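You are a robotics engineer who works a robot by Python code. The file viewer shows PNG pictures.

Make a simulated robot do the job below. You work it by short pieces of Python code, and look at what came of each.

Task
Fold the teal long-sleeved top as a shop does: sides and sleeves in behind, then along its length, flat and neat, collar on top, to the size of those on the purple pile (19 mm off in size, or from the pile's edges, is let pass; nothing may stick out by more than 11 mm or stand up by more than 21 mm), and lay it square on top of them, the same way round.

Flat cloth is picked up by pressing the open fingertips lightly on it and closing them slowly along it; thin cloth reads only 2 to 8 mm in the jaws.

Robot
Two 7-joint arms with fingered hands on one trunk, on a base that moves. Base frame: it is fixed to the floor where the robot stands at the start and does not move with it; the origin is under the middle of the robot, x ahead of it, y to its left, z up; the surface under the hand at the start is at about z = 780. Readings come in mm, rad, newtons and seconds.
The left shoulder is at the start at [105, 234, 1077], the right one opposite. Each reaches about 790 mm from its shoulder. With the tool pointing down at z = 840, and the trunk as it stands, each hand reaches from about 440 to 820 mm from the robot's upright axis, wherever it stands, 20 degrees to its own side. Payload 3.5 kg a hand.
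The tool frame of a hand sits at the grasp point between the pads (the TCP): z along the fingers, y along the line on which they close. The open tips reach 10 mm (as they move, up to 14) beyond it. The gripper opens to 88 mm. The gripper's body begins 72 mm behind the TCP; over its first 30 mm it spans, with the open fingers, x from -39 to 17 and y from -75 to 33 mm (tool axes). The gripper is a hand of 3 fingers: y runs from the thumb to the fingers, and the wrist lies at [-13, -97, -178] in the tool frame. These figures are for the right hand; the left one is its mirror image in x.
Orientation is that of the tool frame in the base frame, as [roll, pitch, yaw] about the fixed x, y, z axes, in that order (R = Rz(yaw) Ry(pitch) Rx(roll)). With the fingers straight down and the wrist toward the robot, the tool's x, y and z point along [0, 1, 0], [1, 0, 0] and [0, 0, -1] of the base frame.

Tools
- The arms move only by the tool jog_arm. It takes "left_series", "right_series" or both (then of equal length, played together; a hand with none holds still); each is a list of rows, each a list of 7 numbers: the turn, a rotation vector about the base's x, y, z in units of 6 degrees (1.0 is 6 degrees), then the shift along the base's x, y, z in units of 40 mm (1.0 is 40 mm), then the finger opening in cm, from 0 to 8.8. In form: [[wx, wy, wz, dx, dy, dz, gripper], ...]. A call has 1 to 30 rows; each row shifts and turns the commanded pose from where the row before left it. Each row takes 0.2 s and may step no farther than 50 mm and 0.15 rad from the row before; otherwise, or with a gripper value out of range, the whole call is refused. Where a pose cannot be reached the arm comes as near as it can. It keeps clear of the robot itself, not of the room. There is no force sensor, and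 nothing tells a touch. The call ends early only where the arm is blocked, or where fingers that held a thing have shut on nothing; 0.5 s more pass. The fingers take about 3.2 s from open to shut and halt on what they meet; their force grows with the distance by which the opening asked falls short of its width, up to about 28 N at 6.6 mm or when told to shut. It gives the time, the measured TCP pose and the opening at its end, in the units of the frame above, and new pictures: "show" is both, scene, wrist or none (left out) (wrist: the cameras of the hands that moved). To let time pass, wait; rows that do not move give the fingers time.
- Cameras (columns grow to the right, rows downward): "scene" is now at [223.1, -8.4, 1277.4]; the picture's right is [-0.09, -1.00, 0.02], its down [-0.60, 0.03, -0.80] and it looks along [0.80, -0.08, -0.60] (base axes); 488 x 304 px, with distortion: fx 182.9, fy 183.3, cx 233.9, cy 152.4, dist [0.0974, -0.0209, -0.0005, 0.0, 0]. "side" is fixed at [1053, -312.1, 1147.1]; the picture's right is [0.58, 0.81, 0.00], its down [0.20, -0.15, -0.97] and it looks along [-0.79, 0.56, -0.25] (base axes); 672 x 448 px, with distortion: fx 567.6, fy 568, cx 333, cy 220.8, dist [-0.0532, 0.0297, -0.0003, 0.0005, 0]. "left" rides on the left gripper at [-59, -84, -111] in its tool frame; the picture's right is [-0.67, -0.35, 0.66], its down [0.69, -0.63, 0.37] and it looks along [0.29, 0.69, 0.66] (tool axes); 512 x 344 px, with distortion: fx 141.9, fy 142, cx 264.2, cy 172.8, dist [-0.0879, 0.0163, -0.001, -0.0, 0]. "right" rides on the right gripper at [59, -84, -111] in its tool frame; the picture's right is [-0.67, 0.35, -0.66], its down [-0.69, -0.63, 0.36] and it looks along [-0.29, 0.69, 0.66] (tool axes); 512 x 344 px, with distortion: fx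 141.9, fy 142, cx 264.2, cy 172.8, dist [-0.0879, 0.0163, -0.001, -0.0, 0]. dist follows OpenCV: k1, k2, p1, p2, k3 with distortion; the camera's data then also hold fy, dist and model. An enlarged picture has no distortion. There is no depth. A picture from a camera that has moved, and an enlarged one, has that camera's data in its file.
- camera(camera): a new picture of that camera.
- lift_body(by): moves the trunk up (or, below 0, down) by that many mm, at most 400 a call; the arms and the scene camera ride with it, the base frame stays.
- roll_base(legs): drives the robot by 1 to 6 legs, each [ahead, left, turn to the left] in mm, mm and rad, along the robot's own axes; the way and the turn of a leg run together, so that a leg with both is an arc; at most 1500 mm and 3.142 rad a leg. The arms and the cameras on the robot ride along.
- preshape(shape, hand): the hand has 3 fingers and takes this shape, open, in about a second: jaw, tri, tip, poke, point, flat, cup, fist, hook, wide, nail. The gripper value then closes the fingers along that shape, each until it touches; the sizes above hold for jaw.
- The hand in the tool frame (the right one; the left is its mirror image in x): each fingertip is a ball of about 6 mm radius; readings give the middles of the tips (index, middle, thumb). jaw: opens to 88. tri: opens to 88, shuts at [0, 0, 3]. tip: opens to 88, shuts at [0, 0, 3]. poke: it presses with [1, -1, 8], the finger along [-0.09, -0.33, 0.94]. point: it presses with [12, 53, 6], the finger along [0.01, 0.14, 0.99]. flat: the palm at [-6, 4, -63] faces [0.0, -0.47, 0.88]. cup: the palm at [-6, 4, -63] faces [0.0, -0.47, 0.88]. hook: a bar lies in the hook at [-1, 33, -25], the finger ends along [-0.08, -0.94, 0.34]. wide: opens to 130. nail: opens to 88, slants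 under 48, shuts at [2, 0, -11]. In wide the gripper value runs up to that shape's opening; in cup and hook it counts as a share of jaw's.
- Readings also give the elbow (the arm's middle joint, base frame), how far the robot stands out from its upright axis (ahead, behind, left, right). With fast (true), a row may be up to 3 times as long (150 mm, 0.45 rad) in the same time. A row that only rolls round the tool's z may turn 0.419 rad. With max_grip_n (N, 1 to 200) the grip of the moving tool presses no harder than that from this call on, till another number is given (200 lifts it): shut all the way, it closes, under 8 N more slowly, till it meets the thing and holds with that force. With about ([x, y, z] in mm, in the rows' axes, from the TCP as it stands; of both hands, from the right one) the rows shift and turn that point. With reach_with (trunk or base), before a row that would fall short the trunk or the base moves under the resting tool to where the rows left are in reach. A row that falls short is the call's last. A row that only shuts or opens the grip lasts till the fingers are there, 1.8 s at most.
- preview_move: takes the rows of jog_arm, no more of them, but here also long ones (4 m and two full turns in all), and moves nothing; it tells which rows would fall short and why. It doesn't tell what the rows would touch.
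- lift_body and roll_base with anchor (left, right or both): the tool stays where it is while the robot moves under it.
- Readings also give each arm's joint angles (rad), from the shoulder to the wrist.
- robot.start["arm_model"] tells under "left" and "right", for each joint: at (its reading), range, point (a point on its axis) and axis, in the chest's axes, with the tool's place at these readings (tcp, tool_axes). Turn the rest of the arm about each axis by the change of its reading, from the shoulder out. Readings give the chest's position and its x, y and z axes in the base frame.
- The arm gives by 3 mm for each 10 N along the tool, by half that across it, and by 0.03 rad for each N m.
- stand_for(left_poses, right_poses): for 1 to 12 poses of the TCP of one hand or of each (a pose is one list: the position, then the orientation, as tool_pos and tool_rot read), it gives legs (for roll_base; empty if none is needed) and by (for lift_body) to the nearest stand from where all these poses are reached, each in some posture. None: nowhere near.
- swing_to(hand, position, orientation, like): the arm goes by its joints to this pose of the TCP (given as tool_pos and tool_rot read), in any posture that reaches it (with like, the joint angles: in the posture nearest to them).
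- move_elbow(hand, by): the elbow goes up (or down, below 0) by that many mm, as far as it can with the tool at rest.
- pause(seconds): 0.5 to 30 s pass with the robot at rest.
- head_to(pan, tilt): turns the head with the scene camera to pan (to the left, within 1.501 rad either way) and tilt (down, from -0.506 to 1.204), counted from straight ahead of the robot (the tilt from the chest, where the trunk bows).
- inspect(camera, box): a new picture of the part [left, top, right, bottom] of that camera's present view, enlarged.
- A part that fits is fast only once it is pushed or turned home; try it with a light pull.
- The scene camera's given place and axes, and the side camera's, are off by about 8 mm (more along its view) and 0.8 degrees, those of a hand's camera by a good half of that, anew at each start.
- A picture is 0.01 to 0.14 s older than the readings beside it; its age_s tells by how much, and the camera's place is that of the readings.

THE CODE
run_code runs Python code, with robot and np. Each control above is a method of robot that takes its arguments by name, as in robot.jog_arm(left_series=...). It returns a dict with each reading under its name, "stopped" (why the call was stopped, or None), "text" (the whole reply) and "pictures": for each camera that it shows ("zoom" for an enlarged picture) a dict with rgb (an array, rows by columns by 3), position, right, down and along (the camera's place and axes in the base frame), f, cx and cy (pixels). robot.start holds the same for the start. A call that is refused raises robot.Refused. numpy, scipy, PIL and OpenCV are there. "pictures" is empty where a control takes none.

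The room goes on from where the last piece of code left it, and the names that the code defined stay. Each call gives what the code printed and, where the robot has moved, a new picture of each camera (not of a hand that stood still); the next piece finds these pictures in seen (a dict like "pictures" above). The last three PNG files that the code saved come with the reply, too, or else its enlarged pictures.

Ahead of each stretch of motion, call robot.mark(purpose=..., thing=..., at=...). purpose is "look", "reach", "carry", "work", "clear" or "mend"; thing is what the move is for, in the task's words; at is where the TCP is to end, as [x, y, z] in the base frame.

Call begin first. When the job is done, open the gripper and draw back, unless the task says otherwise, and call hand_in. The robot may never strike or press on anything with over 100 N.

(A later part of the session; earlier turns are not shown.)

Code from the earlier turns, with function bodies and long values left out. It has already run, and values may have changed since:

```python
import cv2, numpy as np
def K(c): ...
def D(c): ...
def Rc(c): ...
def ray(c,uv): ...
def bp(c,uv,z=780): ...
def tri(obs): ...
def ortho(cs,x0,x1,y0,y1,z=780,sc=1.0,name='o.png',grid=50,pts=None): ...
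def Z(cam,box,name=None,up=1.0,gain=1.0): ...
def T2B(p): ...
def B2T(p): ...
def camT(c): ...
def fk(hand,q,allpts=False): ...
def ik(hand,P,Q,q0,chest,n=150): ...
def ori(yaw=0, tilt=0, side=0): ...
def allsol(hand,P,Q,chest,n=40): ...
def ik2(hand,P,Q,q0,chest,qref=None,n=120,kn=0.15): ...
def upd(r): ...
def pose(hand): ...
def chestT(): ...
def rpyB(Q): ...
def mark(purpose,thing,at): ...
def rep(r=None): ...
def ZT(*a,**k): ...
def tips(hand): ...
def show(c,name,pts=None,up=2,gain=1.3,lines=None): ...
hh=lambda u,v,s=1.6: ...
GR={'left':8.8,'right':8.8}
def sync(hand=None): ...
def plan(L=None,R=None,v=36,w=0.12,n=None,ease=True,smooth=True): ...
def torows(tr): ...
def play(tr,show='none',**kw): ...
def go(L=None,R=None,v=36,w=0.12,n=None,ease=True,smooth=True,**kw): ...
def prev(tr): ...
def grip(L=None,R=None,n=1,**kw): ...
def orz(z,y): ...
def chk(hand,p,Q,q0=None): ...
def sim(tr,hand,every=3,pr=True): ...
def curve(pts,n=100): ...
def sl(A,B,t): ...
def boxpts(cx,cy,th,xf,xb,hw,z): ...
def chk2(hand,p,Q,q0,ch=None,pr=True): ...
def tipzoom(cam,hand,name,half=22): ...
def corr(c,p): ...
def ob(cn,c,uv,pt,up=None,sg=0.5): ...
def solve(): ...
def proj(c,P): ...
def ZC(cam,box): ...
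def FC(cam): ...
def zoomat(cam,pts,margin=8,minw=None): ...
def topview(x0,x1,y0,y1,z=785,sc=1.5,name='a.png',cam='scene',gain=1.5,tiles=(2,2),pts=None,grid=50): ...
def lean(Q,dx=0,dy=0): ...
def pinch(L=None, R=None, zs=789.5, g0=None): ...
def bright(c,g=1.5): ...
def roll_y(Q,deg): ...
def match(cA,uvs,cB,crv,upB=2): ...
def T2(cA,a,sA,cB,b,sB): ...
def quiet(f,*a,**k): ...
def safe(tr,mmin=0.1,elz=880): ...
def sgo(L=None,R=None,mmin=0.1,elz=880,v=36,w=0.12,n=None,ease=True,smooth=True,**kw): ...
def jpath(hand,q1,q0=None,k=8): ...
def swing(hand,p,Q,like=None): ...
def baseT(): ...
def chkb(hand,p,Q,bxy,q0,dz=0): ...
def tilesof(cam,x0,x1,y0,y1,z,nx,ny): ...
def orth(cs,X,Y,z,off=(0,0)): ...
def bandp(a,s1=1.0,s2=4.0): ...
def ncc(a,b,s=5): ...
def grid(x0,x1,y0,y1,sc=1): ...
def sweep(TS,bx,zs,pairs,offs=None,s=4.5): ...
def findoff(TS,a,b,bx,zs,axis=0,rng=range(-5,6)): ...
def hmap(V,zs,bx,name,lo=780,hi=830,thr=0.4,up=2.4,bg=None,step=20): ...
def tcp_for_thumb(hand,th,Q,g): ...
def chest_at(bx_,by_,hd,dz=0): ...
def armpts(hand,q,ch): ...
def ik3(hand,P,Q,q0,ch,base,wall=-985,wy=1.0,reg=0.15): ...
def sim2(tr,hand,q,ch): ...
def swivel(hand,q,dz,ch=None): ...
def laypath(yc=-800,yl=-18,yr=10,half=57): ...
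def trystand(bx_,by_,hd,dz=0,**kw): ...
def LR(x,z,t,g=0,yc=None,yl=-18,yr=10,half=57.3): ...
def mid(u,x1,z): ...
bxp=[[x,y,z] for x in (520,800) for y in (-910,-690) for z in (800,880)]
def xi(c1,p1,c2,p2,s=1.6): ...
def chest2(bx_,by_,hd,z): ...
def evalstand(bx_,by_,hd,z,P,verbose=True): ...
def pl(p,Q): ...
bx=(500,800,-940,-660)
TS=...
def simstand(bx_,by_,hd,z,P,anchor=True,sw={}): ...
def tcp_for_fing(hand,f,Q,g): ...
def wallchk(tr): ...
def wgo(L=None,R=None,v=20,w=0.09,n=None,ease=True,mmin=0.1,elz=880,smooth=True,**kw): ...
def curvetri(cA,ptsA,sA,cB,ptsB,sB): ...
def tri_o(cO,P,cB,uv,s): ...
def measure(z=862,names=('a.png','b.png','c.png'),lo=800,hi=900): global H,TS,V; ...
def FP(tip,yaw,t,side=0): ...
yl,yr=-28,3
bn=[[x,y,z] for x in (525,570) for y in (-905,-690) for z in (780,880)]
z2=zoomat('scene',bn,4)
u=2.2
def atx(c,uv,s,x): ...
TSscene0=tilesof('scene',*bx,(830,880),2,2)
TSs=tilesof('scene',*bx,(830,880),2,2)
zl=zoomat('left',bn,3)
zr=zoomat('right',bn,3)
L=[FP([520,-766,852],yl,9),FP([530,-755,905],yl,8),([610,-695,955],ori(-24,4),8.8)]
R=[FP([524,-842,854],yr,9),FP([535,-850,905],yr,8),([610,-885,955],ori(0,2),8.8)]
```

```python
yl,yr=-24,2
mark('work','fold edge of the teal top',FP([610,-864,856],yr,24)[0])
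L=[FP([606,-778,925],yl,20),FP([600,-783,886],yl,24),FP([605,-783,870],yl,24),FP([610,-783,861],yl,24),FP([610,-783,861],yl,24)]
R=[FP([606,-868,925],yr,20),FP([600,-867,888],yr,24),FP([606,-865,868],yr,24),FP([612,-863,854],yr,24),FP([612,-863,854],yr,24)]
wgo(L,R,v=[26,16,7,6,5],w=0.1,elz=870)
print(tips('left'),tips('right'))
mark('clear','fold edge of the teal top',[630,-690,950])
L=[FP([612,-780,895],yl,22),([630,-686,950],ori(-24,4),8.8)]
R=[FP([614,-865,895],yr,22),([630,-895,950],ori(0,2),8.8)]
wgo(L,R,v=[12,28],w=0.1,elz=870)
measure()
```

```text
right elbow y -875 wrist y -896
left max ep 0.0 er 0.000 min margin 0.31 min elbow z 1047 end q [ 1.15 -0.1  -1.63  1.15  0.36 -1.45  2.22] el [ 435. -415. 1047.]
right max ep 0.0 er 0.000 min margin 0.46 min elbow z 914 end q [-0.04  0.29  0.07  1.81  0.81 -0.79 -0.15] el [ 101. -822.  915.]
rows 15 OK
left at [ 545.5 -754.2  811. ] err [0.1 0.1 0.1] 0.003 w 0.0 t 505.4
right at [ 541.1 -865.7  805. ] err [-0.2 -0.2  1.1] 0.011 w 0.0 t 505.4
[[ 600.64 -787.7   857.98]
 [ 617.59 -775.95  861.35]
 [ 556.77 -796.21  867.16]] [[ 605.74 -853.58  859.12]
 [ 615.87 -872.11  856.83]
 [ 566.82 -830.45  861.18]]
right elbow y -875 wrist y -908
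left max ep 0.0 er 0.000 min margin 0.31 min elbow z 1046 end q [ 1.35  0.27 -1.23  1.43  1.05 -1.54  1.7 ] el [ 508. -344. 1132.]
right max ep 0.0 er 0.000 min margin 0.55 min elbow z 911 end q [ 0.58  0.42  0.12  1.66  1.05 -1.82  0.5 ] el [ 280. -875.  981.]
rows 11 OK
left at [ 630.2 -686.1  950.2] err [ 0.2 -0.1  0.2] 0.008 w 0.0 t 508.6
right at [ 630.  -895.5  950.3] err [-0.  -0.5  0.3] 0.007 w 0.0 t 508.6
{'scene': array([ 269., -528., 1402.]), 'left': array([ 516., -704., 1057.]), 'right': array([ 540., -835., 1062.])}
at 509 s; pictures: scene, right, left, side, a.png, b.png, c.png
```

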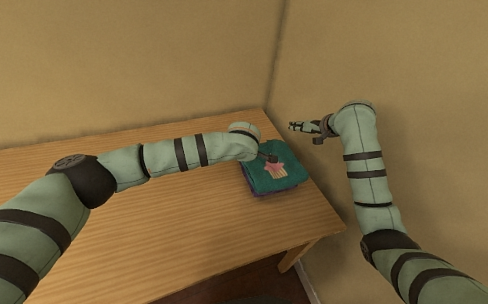

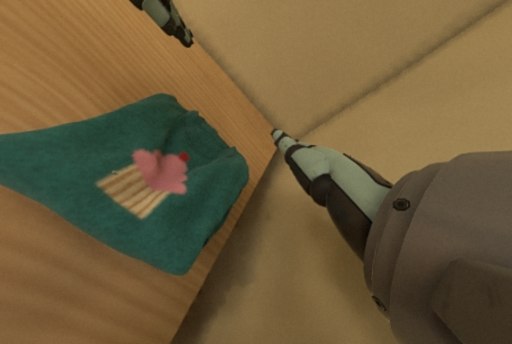

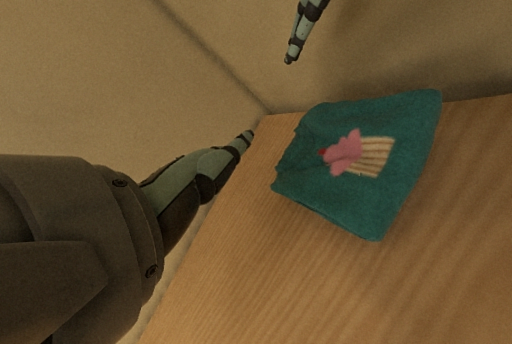

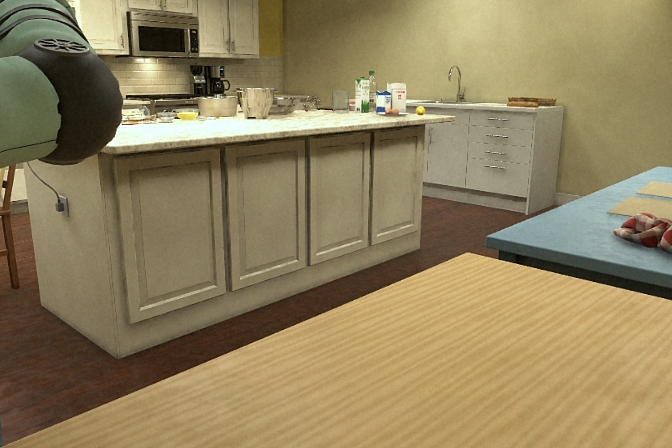

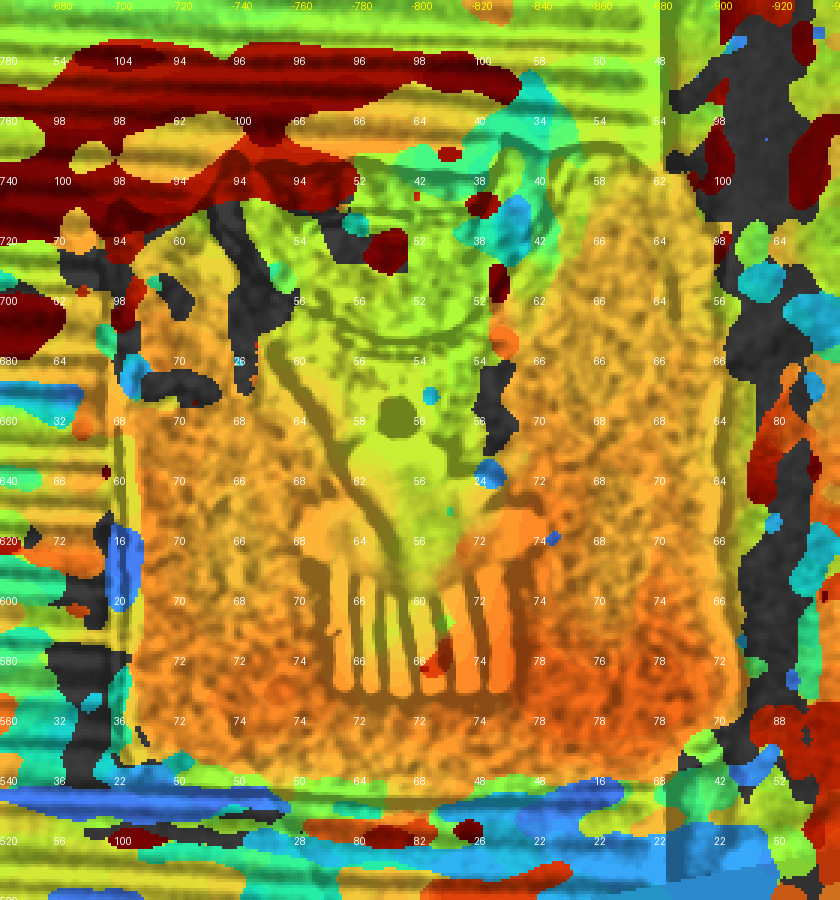

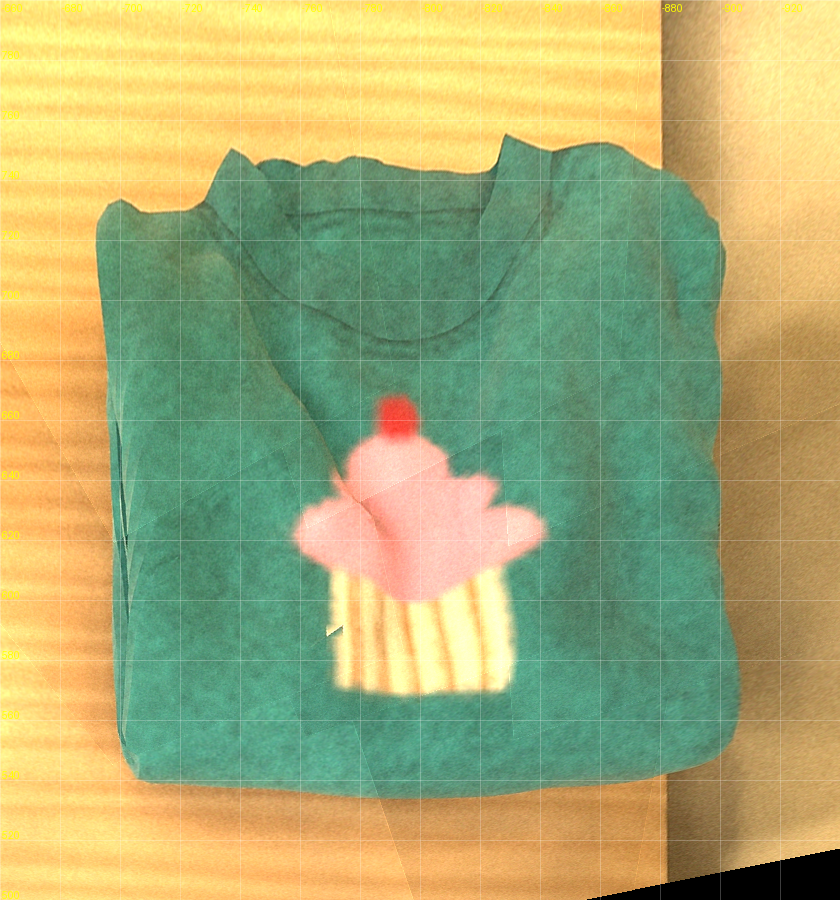

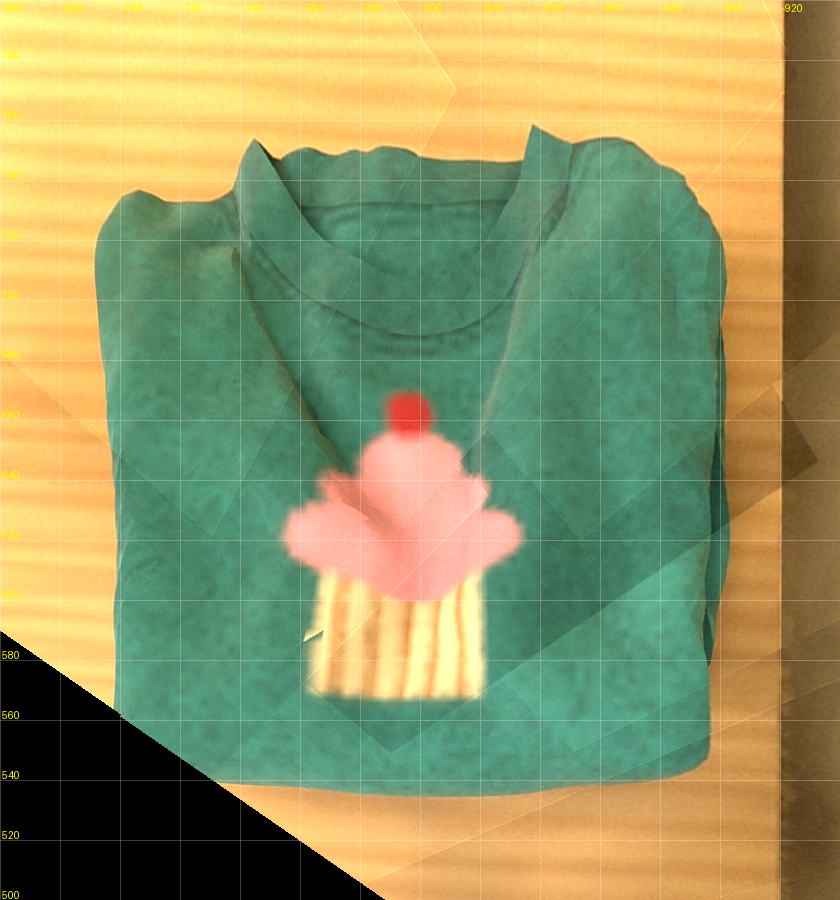

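```python
mark('reach','sides of the teal top',[658,-918,851])
r=upd(robot.preshape(shape='jaw',hand='left'));r=upd(robot.preshape(shape='jaw',hand='right'));sync();GR['left']=8.8;GR['right']=8.8
QL=ori(-10,8);QR=ori(-6,-1)
L=[([690,-676,905],QL,4.4),([706,-672,853],QL,3.0)]
R=[([655,-918,905],QR,6.4),([658,-922,850],QR,6.0)]
wgo(L,R,v=[14,12],w=0.1,elz=870)
rep();print(tips('left'),tips('right'))
z2=zoomat('scene',bxp,3);show(z2,'a.png',None,up=2.2,gain=1.8)
zl=zoomat('left',[[x,y,z] for x in (660,760) for y in (-740,-660) for z in (815,875)],3);show(zl,'b.png',None,up=2,gain=2.3)
zr=zoomat('right',[[x,y,z] for x in (590,740) for y in (-935,-880) for z in (830,875)],3);show(zr,'c.png',None,up=2,gain=2.1)
```

```text
right elbow y -869 wrist y -925
left max ep 0.0 er 0.000 min margin 0.49 min elbow z 1096 end q [ 1.29  0.09 -1.34  0.92  0.78 -1.25  1.76] el [ 483. -384. 1096.]
right max ep 0.0 er 0.000 min margin 0.79 min elbow z 978 end q [ 0.59  0.39  0.07  1.31  0.81 -1.44  0.34] el [ 287. -866.  979.]
rows 12 OK
left at [ 706.3 -672.2  852.6] err [ 0.3 -0.2 -0.4] 0.005 w 30.0 t 514.0
right at [ 658.  -922.4  850.1] err [ 0.  -0.4  0.1] 0.007 w 58.9 t 514.0
t 514.0 stopped None
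left [ 706.3 -672.2  852.6] y [ 0.98 -0.17  0.13] z [ 0.13 -0.02 -0.99] w 30.0 q [ 1.27  0.09 -1.32  0.94  0.78 -1.27  1.76] el [ 483. -381. 1095.]
right [ 658.  -922.4  850.1] y [ 0.99 -0.11 -0.02] z [-0.02  0.01 -1.  ] w 58.9 q [ 0.59  0.38  0.09  1.33  0.81 -1.46  0.34] el [ 286. -861.  978.]
[[ 725.27 -680.42  851.48]
 [ 727.67 -667.03  852.02]
 [ 686.09 -669.23  847.52]] [[ 694.7  -920.35  845.48]
 [ 692.75 -934.63  845.92]
 [ 622.14 -918.48  849.24]]
at 514 s; pictures: scene, right, left, side, a.png, b.png, c.png
```

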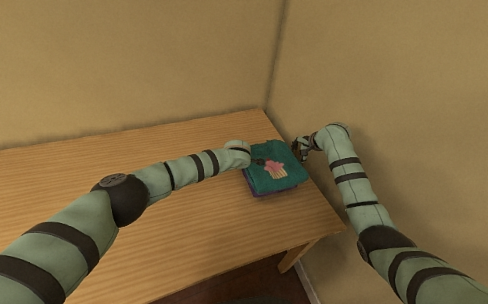

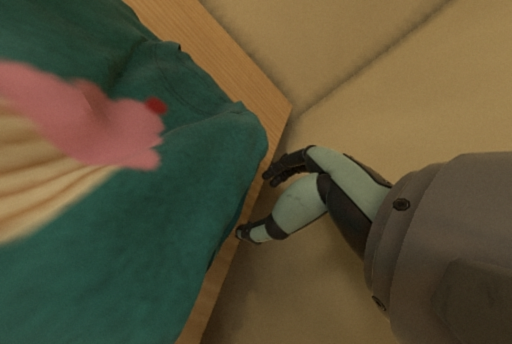

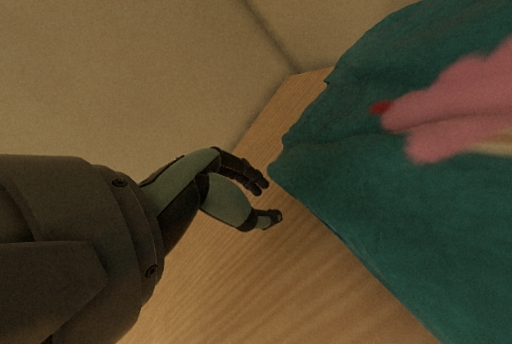

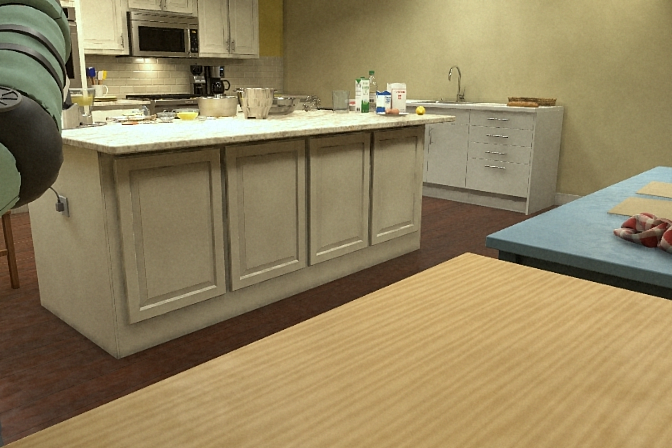

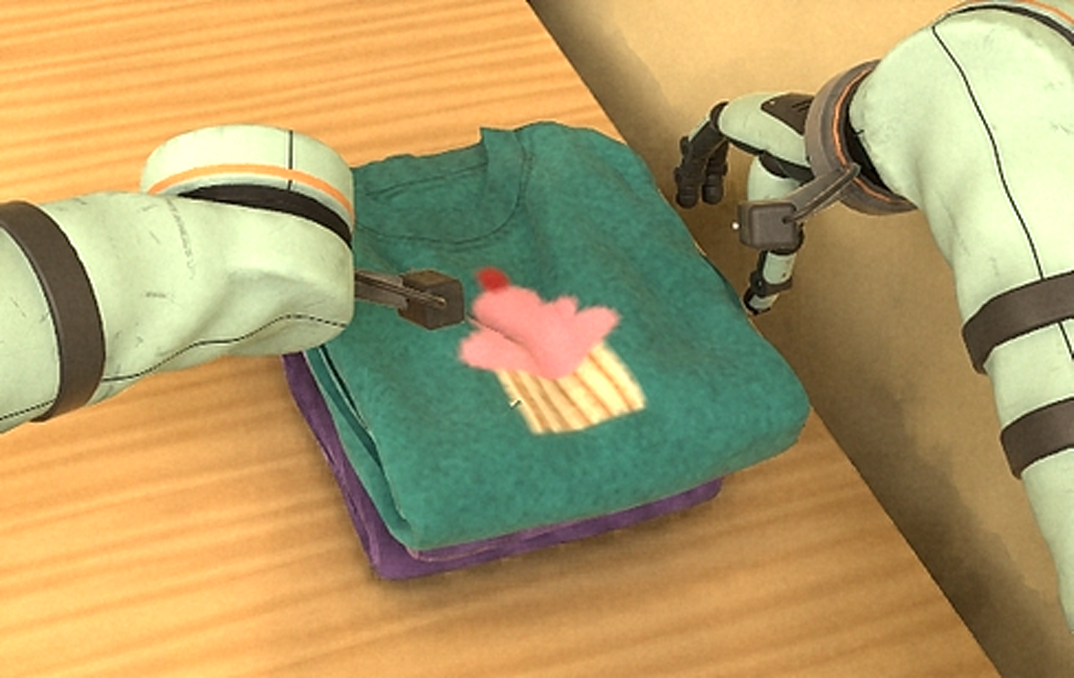

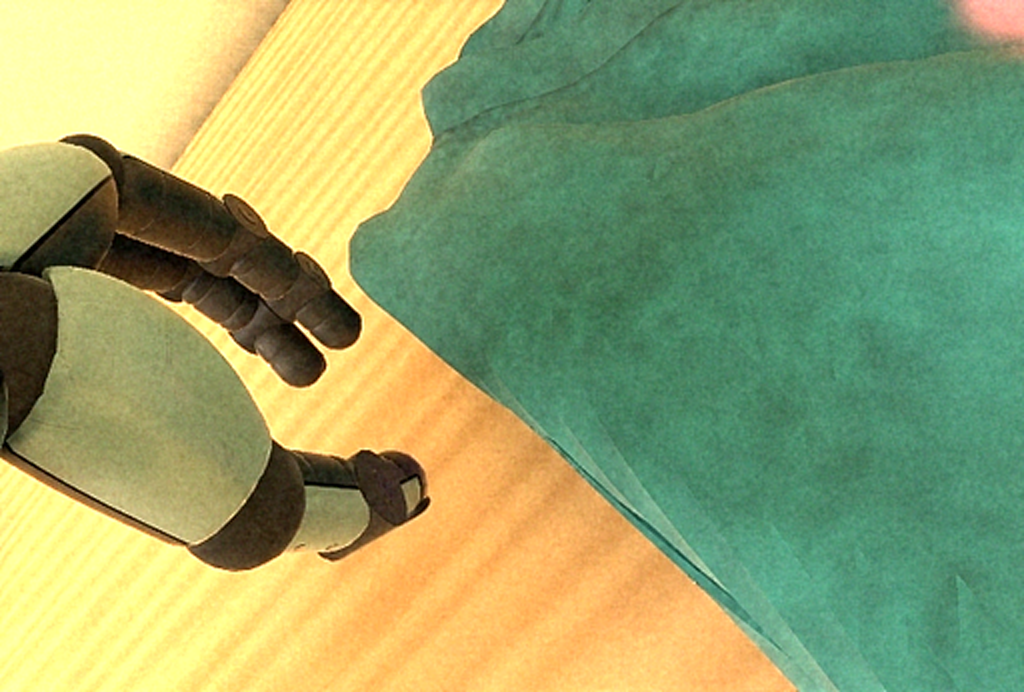

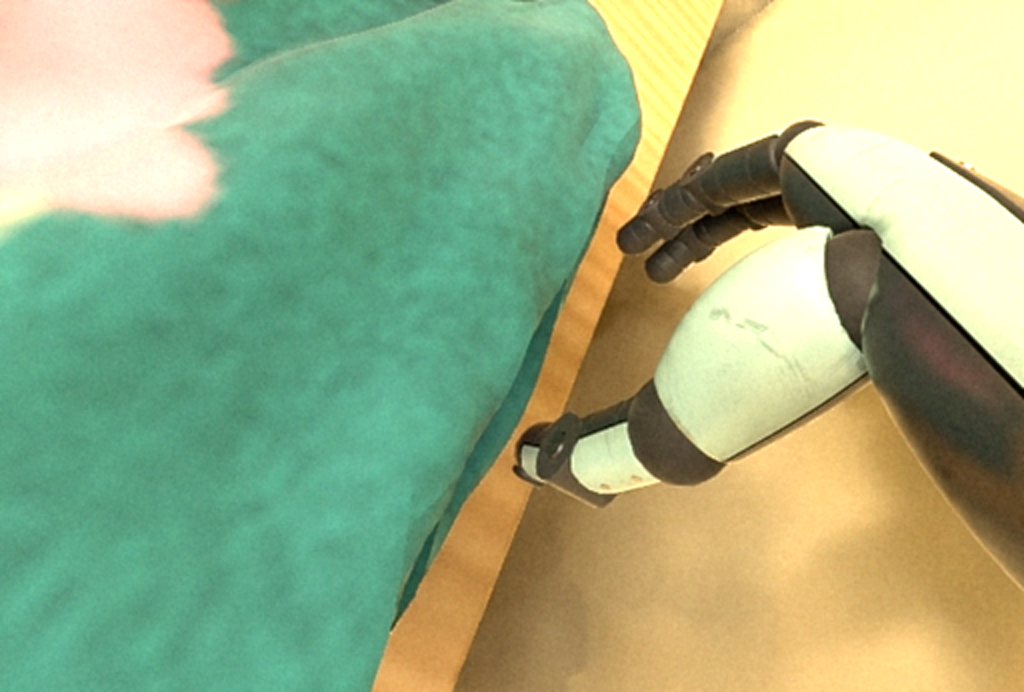

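```python
c0=TS['right'][0]['position']
for z in (825,835,845,855,862):
    a=bp(zr,hh(503,450,2),z)[0];t=(c0[2]-z)/(c0[2]-862);b=c0+(np.array([615,-903,862])-c0)*t
    s=bp(z2,hh(728,283,2.2),z)[0]
    print(z,a.round(1),b.round(1),s.round(1))
```

```text
825 [ 622.1 -917.4  825. ] [ 628.9 -915.6  825. ] [ 652.2 -926.4  825. ]
835 [ 619.2 -912.8  835. ] [ 625.2 -912.2  835. ] [ 645.5 -919.5  835. ]
845 [ 616.4 -908.3  845. ] [ 621.4 -908.8  845. ] [ 638.9 -912.6  845. ]
855 [ 613.5 -903.8  855. ] [ 617.6 -905.4  855. ] [ 632.3 -905.7  855. ]
862 [ 611.5 -900.6  862. ] [ 615. -903.  862.] [ 627.6 -900.8  862. ]
at 514 s; pictures: none, as the robot has not moved
```

```python
mark('work','sides of the teal top',[658,-896,851])
QL=ori(-4,7)
L=[([706,-682,852],QL,3.0),([706,-696,852],QL,3.0),([706,-696,852],QL,3.0)]
R=[([658,-910,851],QR,6.0),([658,-895,852],QR,6.0),([658,-895,852],QR,6.0)]
wgo(L,R,v=4,w=0.05,elz=870)
print(tips('left'),tips('right'))
z2=zoomat('scene',bxp,3);show(z2,'a.png',None,up=2.2,gain=1.8)
# ease off and go on to the far edge
QF=ori(0,-16)
fing=np.array([785,-752,880.]);pF=tcp_for_fing('right',fing,QF,8.8);print(pF)
mark('reach','cuffs of the teal top',pF-[0,0,38])
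L=[([706,-676,856],QL,3.0),([690,-660,900],ori(-15,6),3.0),([650,-610,950],ori(-35,8),3.0)]
R=[([658,-912,855],QR,6.0),([668,-905,905],QR,7.0),([700,-850,925],ori(-2,-8),8.8)]
wgo(L,R,v=[7,16,20],w=0.1,elz=870)
measure()
```

```text
right elbow y -862 wrist y -923
left max ep 0.0 er 0.000 min margin 0.31 min elbow z 1095 end q [ 1.33 -0.09 -1.32  0.62  0.81 -1.23  1.76] el [ 457. -435. 1103.]
right max ep 0.0 er 0.000 min margin 0.75 min elbow z 972 end q [ 0.58  0.35  0.05  1.37  0.77 -1.48  0.41] el [ 286. -854.  972.]
rows 9 OK
left at [ 706.9 -695.6  852. ] err [0.9 0.4 0. ] 0.006 w 30.2 t 516.7
right at [ 658.1 -895.5  851.8] err [ 0.1 -0.5 -0.2] 0.007 w 58.9 t 516.7
[[ 728.17 -701.98  851.56]
 [ 727.88 -688.42  851.43]
 [ 685.53 -693.51  847.73]] [[ 694.73 -893.41  847.18]
 [ 692.78 -907.68  847.62]
 [ 622.17 -891.54  850.94]]
[ 737.68 -750.    896.38]
right elbow y -862 wrist y -915
left max ep 0.0 er 0.000 min margin 0.34 min elbow z 1110 end q [ 1.38  0.61 -1.39  1.7   0.97 -1.19  1.55] el [ 526. -250. 1167.]
right max ep 0.0 er 0.000 min margin 0.72 min elbow z 972 end q [ 0.86  0.32  0.02  1.22  0.89 -1.78  0.54] el [ 356. -837. 1026.]
rows 12 OK
left at [ 651.2 -609.8  949.9] err [ 1.2  0.2 -0.1] 0.005 w 30.2 t 520.3
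right at [ 699.5 -850.3  925.1] err [-0.5 -0.3  0.1] 0.006 w 82.1 t 520.3
{'scene': array([ 269., -527., 1402.]), 'left': array([ 531., -602., 1051.]), 'right': array([ 633., -787., 1051.])}
at 520 s; pictures: scene, right, left, side, a.png, b.png, c.png
```

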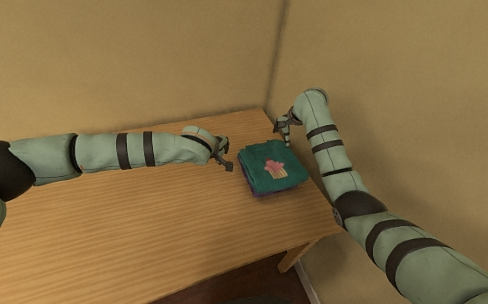

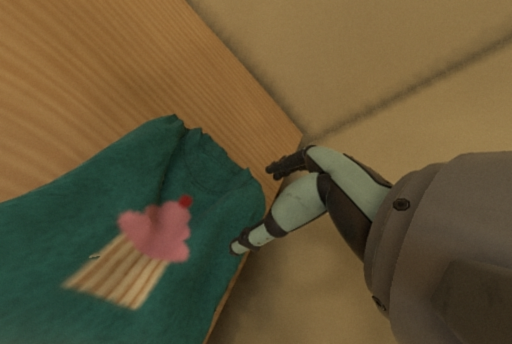

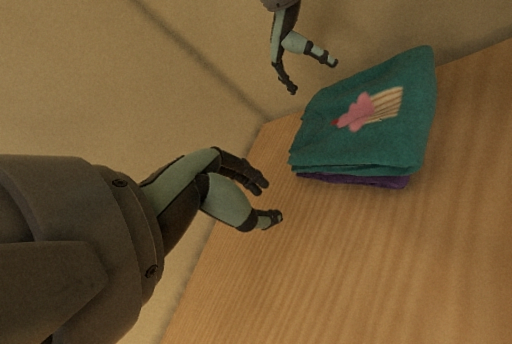

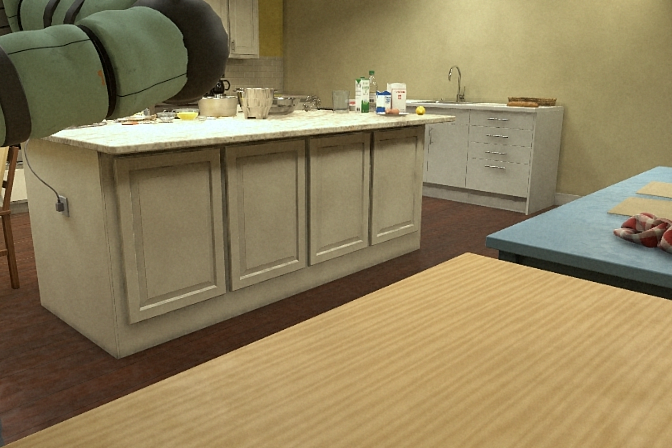

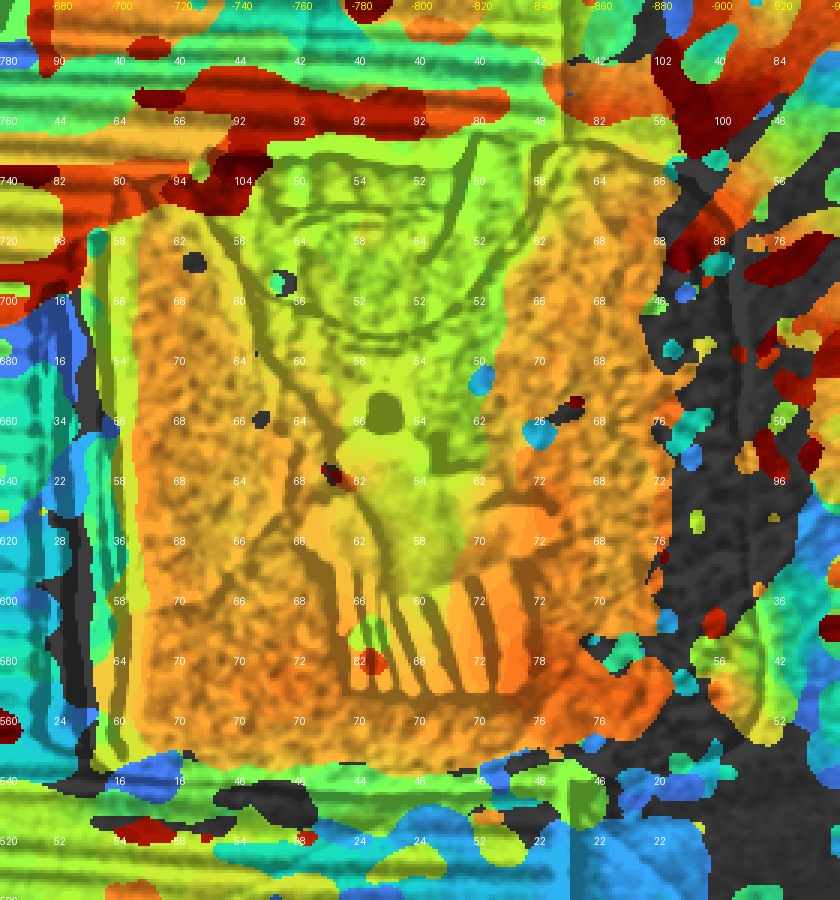

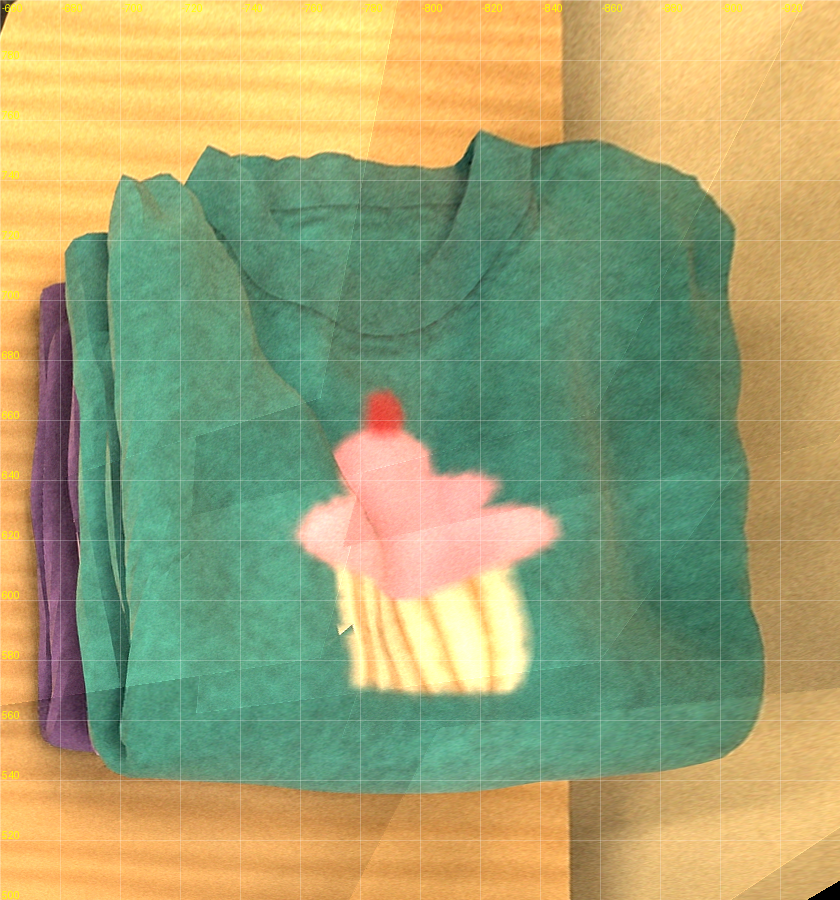

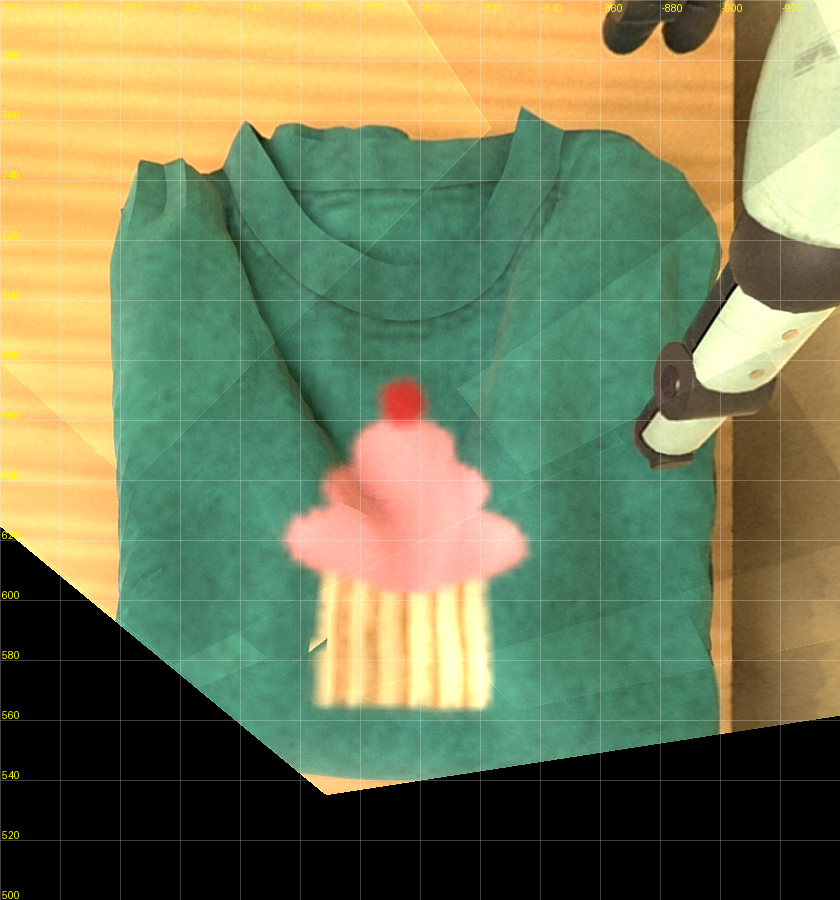

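```python
def FG(f,yaw,t,g=8.8):
    Q=ori(yaw,t);return (tcp_for_fing('right',f,Q,g),Q,g)
R=[FG([776,-768,890],14,-13),FG([781,-757,862],20,-13),FG([781,-757,837],20,-13)]
tr=plan(None,R,v=[20,12,8],w=0.1)
if wallchk(tr) and safe(tr,0.1,870): play(tr)
print(tips('right'))
bf=[[x,y,z] for x in (720,790) for y in (-860,-720) for z in (815,870)]
zr=zoomat('right',bf,3);show(zr,'a.png',None,up=2,gain=2.1)
zl=zoomat('left',bf,3);show(zl,'b.png',None,up=2,gain=2.3)
z2=zoomat('scene',bf,3);show(z2,'c.png',None,up=2,gain=1.8)
```

```text
right elbow y -829 wrist y -852
right max ep 0.0 er 0.000 min margin 0.60 min elbow z 1027 end q [ 1.08  0.21 -0.14  0.63  0.91 -1.41  0.02] el [ 402. -792. 1070.]
rows 12 OK
right at [ 735.2 -770.8  850.6] err [ 0.1  0.7 -0.3] 0.01 w 82.1 t 523.1
[[ 776.77 -750.51  836.93]
 [ 783.06 -763.56  835.74]
 [ 688.71 -787.19  860.83]]
at 523 s; pictures: scene, right, side, a.png, b.png, c.png
```

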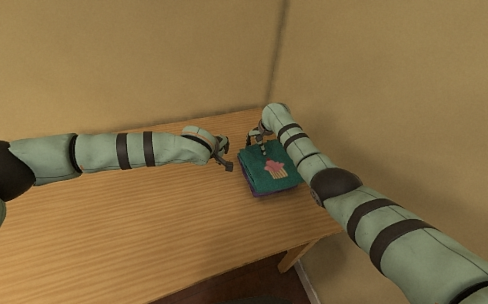

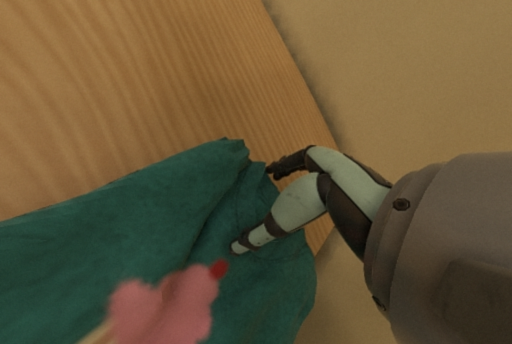

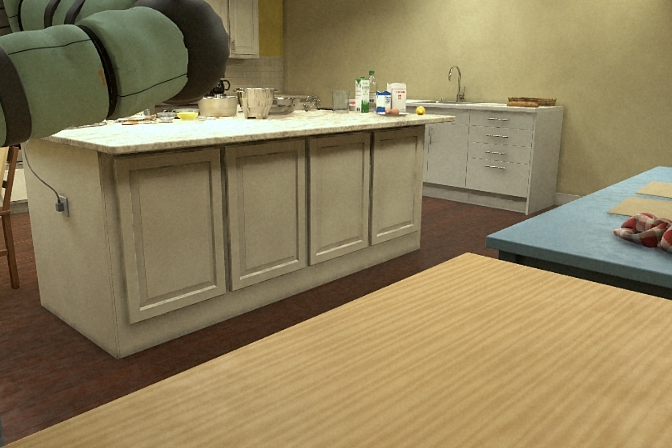

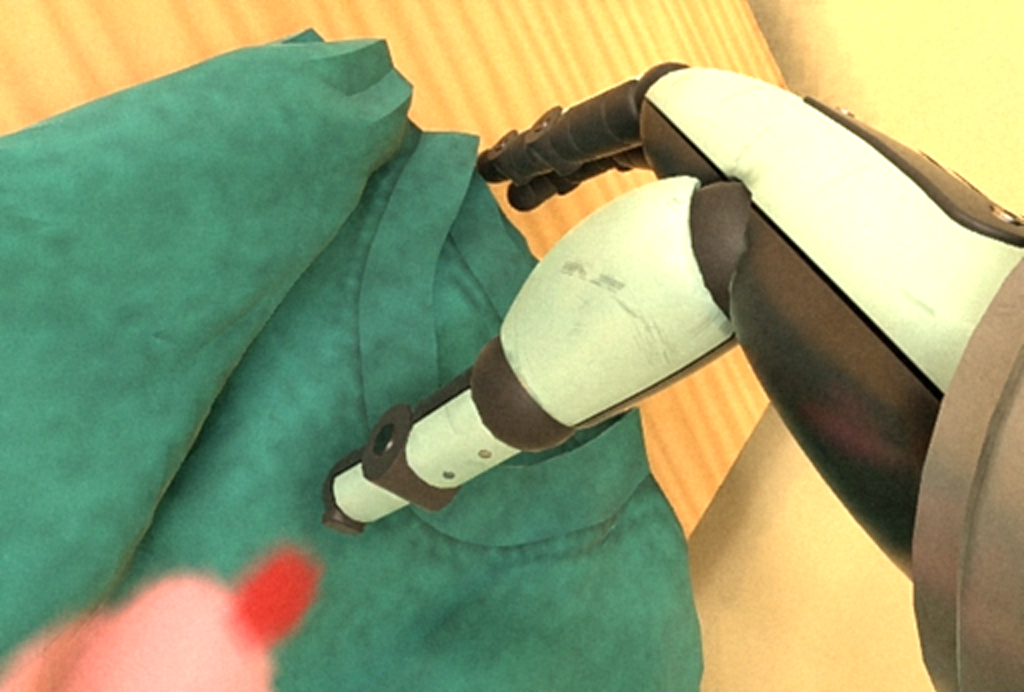

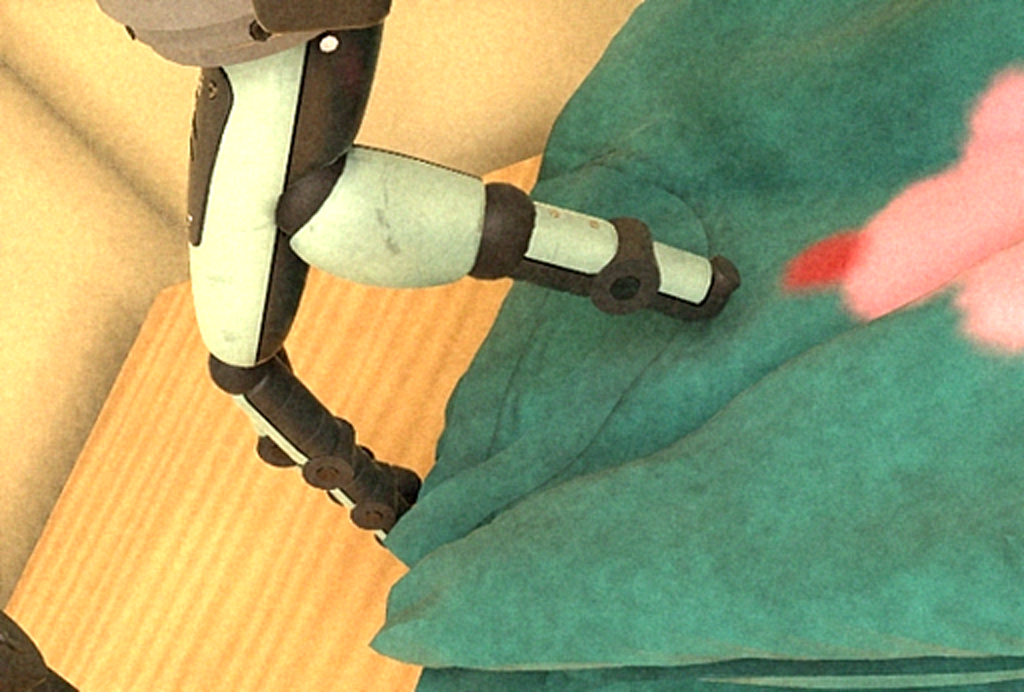

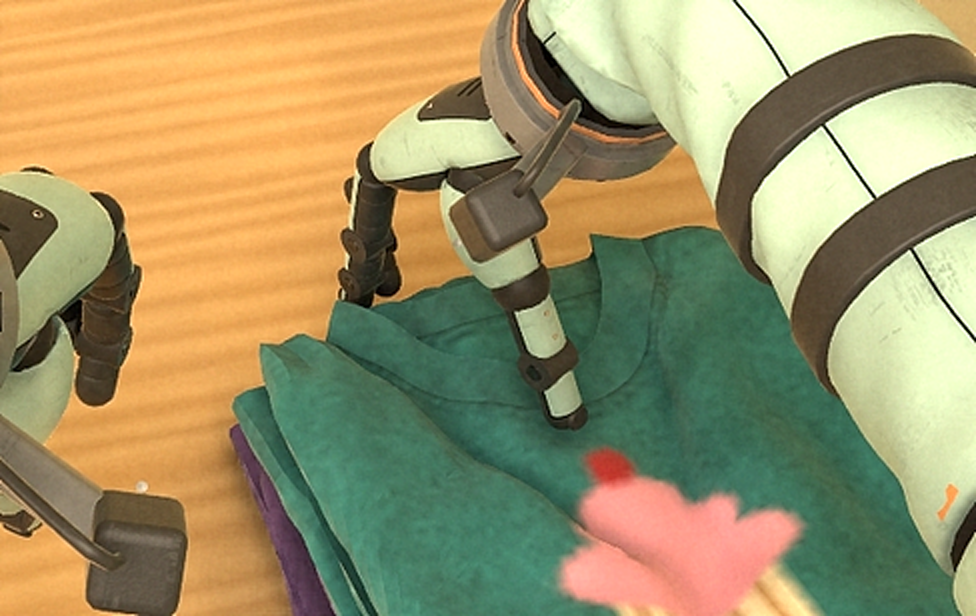

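```python
mark('work','cuffs of the teal top',FG([753,-757,837],18,-18)[0])
wgo(None,[FG([753,-757,837],18,-18)],v=5,w=0.05,elz=870)
z2=zoomat('scene',bf,3);show(z2,'a.png',None,up=2,gain=1.8)
R=[FG([779,-762,838],14,-14),FG([780,-783,837],6,-14),FG([752,-784,837],6,-18)]
wgo(None,R,v=[9,9,5],w=0.07,elz=870)
z2=zoomat('scene',bf,3);show(z2,'b.png',None,up=2,gain=1.8)
R=[FG([777,-788,838],2,-14),FG([779,-828,838],-14,-14)]
wgo(None,R,v=[9,12],w=0.08,elz=870)
print(tips('right'))
zr=zoomat('right',bf,3);show(zr,'c.png',None,up=2,gain=2.1)
```

```text
right elbow y -794 wrist y -802
right max ep 0.0 er 0.000 min margin 0.61 min elbow z 1049 end q [ 1.    0.2  -0.12  0.82  0.91 -1.63  0.21] el [ 389. -794. 1049.]
rows 8 OK
right at [ 709.2 -768.9  855.5] err [1.2 0.7 0.5] 0.006 w 81.0 t 525.2
right elbow y -801 wrist y -804
right max ep 0.0 er 0.000 min margin 0.60 min elbow z 1042 end q [ 0.96  0.22 -0.11  0.87  0.86 -1.65  0.41] el [ 383. -801. 1042.]
rows 12 OK
right at [ 705.5 -785.9  856.1] err [0.2 1.  1.1] 0.006 w 81.8 t 528.3
right elbow y -800 wrist y -814
right max ep 0.0 er 0.000 min margin 0.61 min elbow z 1044 end q [ 1.03  0.23 -0.1   0.73  0.67 -1.47  0.67] el [ 394. -800. 1058.]
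rows 8 OK
right at [ 732.8 -814.3  853.1] err [-0.3  0.2  0.4] 0.005 w 82.6 t 531.0
[[ 777.17 -820.38  838.73]
 [ 776.14 -834.25  837.97]
 [ 684.34 -802.37  865.09]]
at 531 s; pictures: scene, right, side, a.png, b.png, c.png
```

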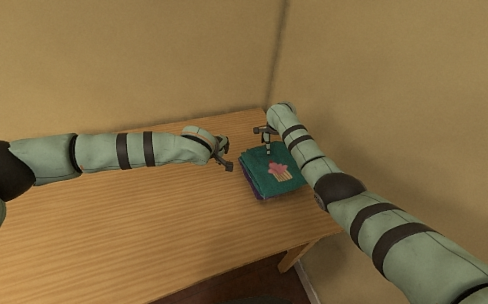

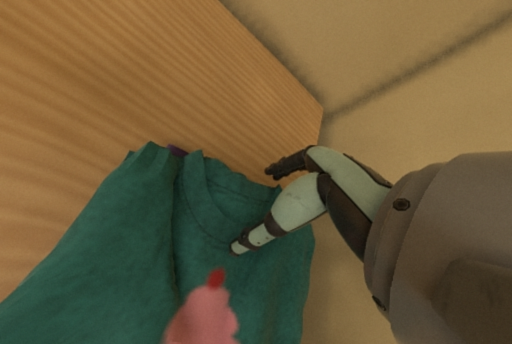

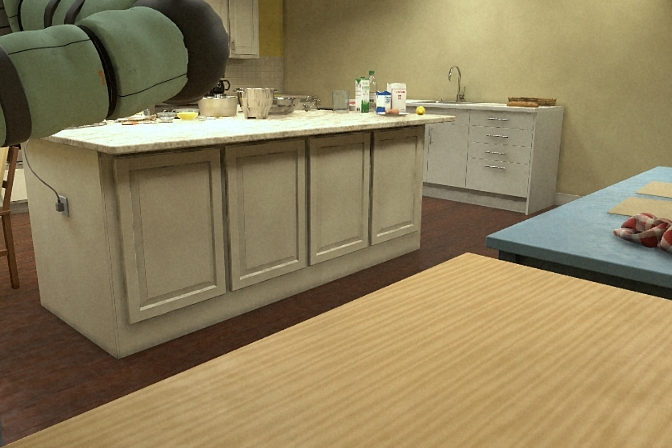

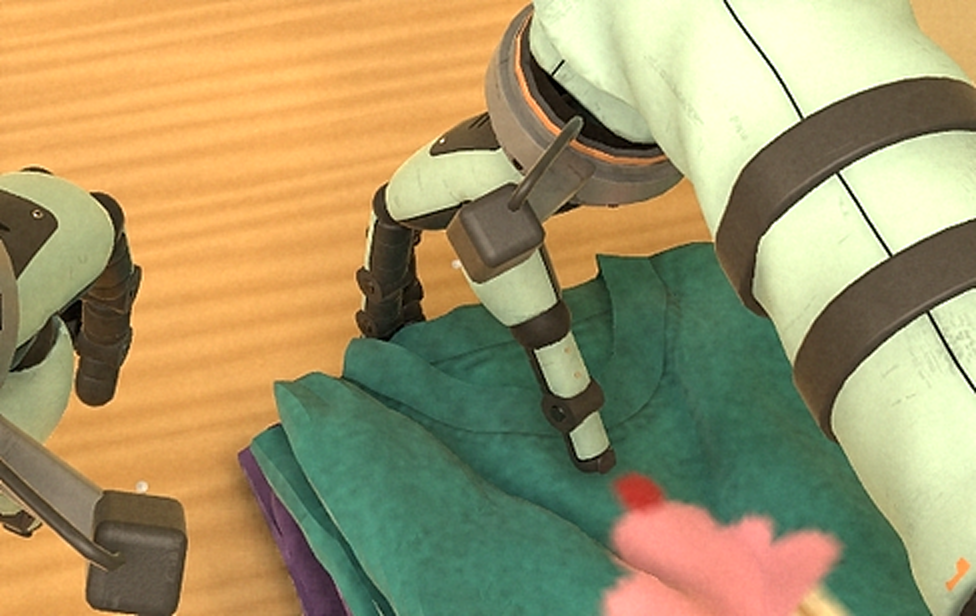

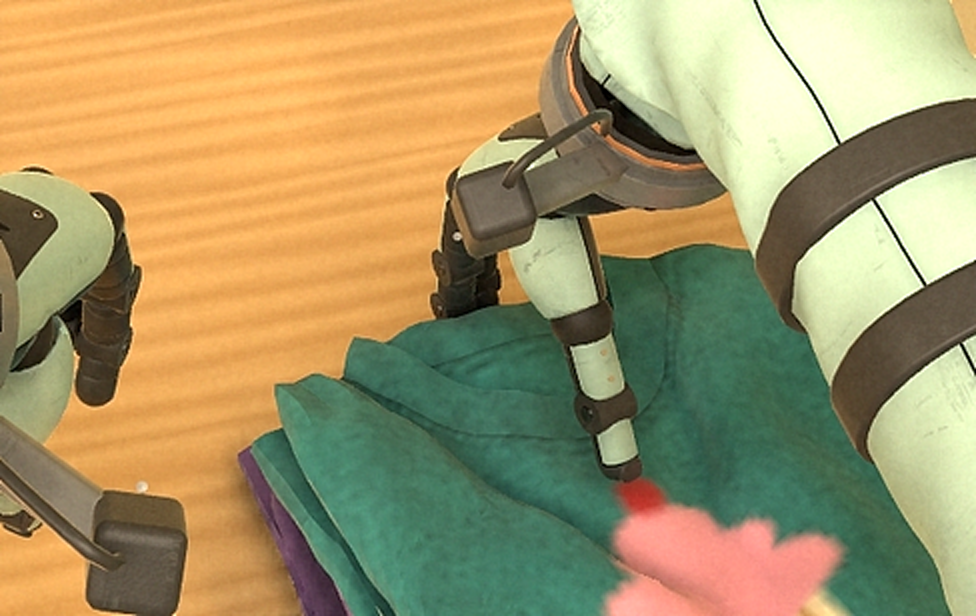

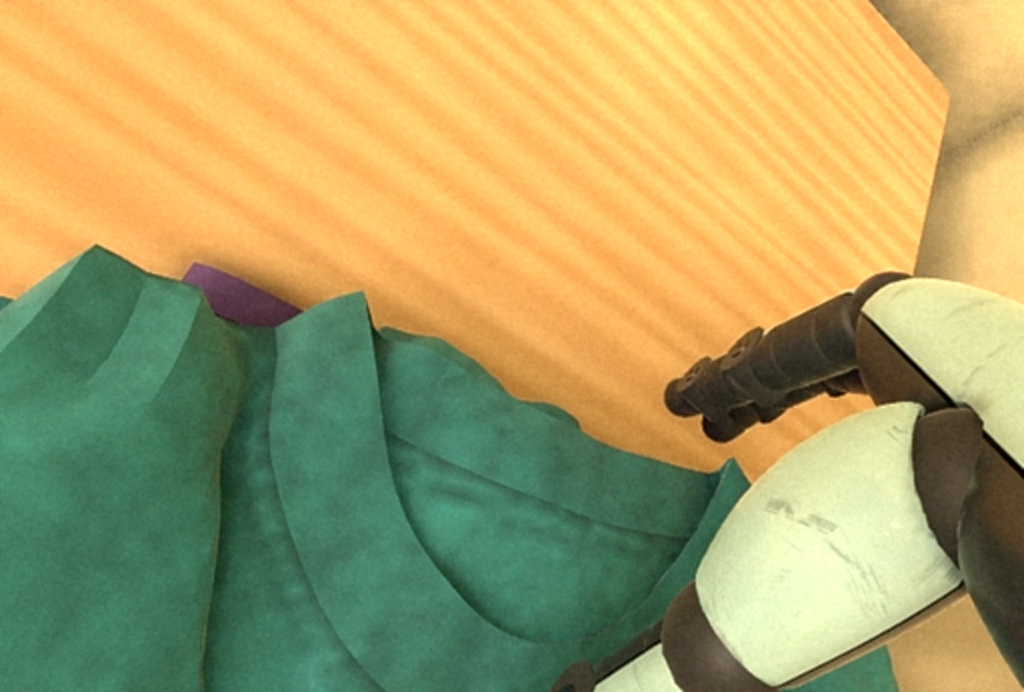

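```python
TSs=tilesof('scene',*bx,(830,880),2,2)
ortho([dict(c,rgb=np.clip(c['rgb']*1.8,0,255).astype(np.uint8)) for c in TSs],*bx,z=850,sc=3,name='a.png',grid=20)
ortho([dict(c,rgb=np.clip(c['rgb']*1.8,0,255).astype(np.uint8)) for c in TS['scene']],*bx,z=850,sc=3,name='b.png',grid=20)
zl=zoomat('left',bxp,3);show(zl,'c.png',None,up=2.2,gain=2.3)
```

```text
at 531 s; pictures: a.png, b.png, c.png
```

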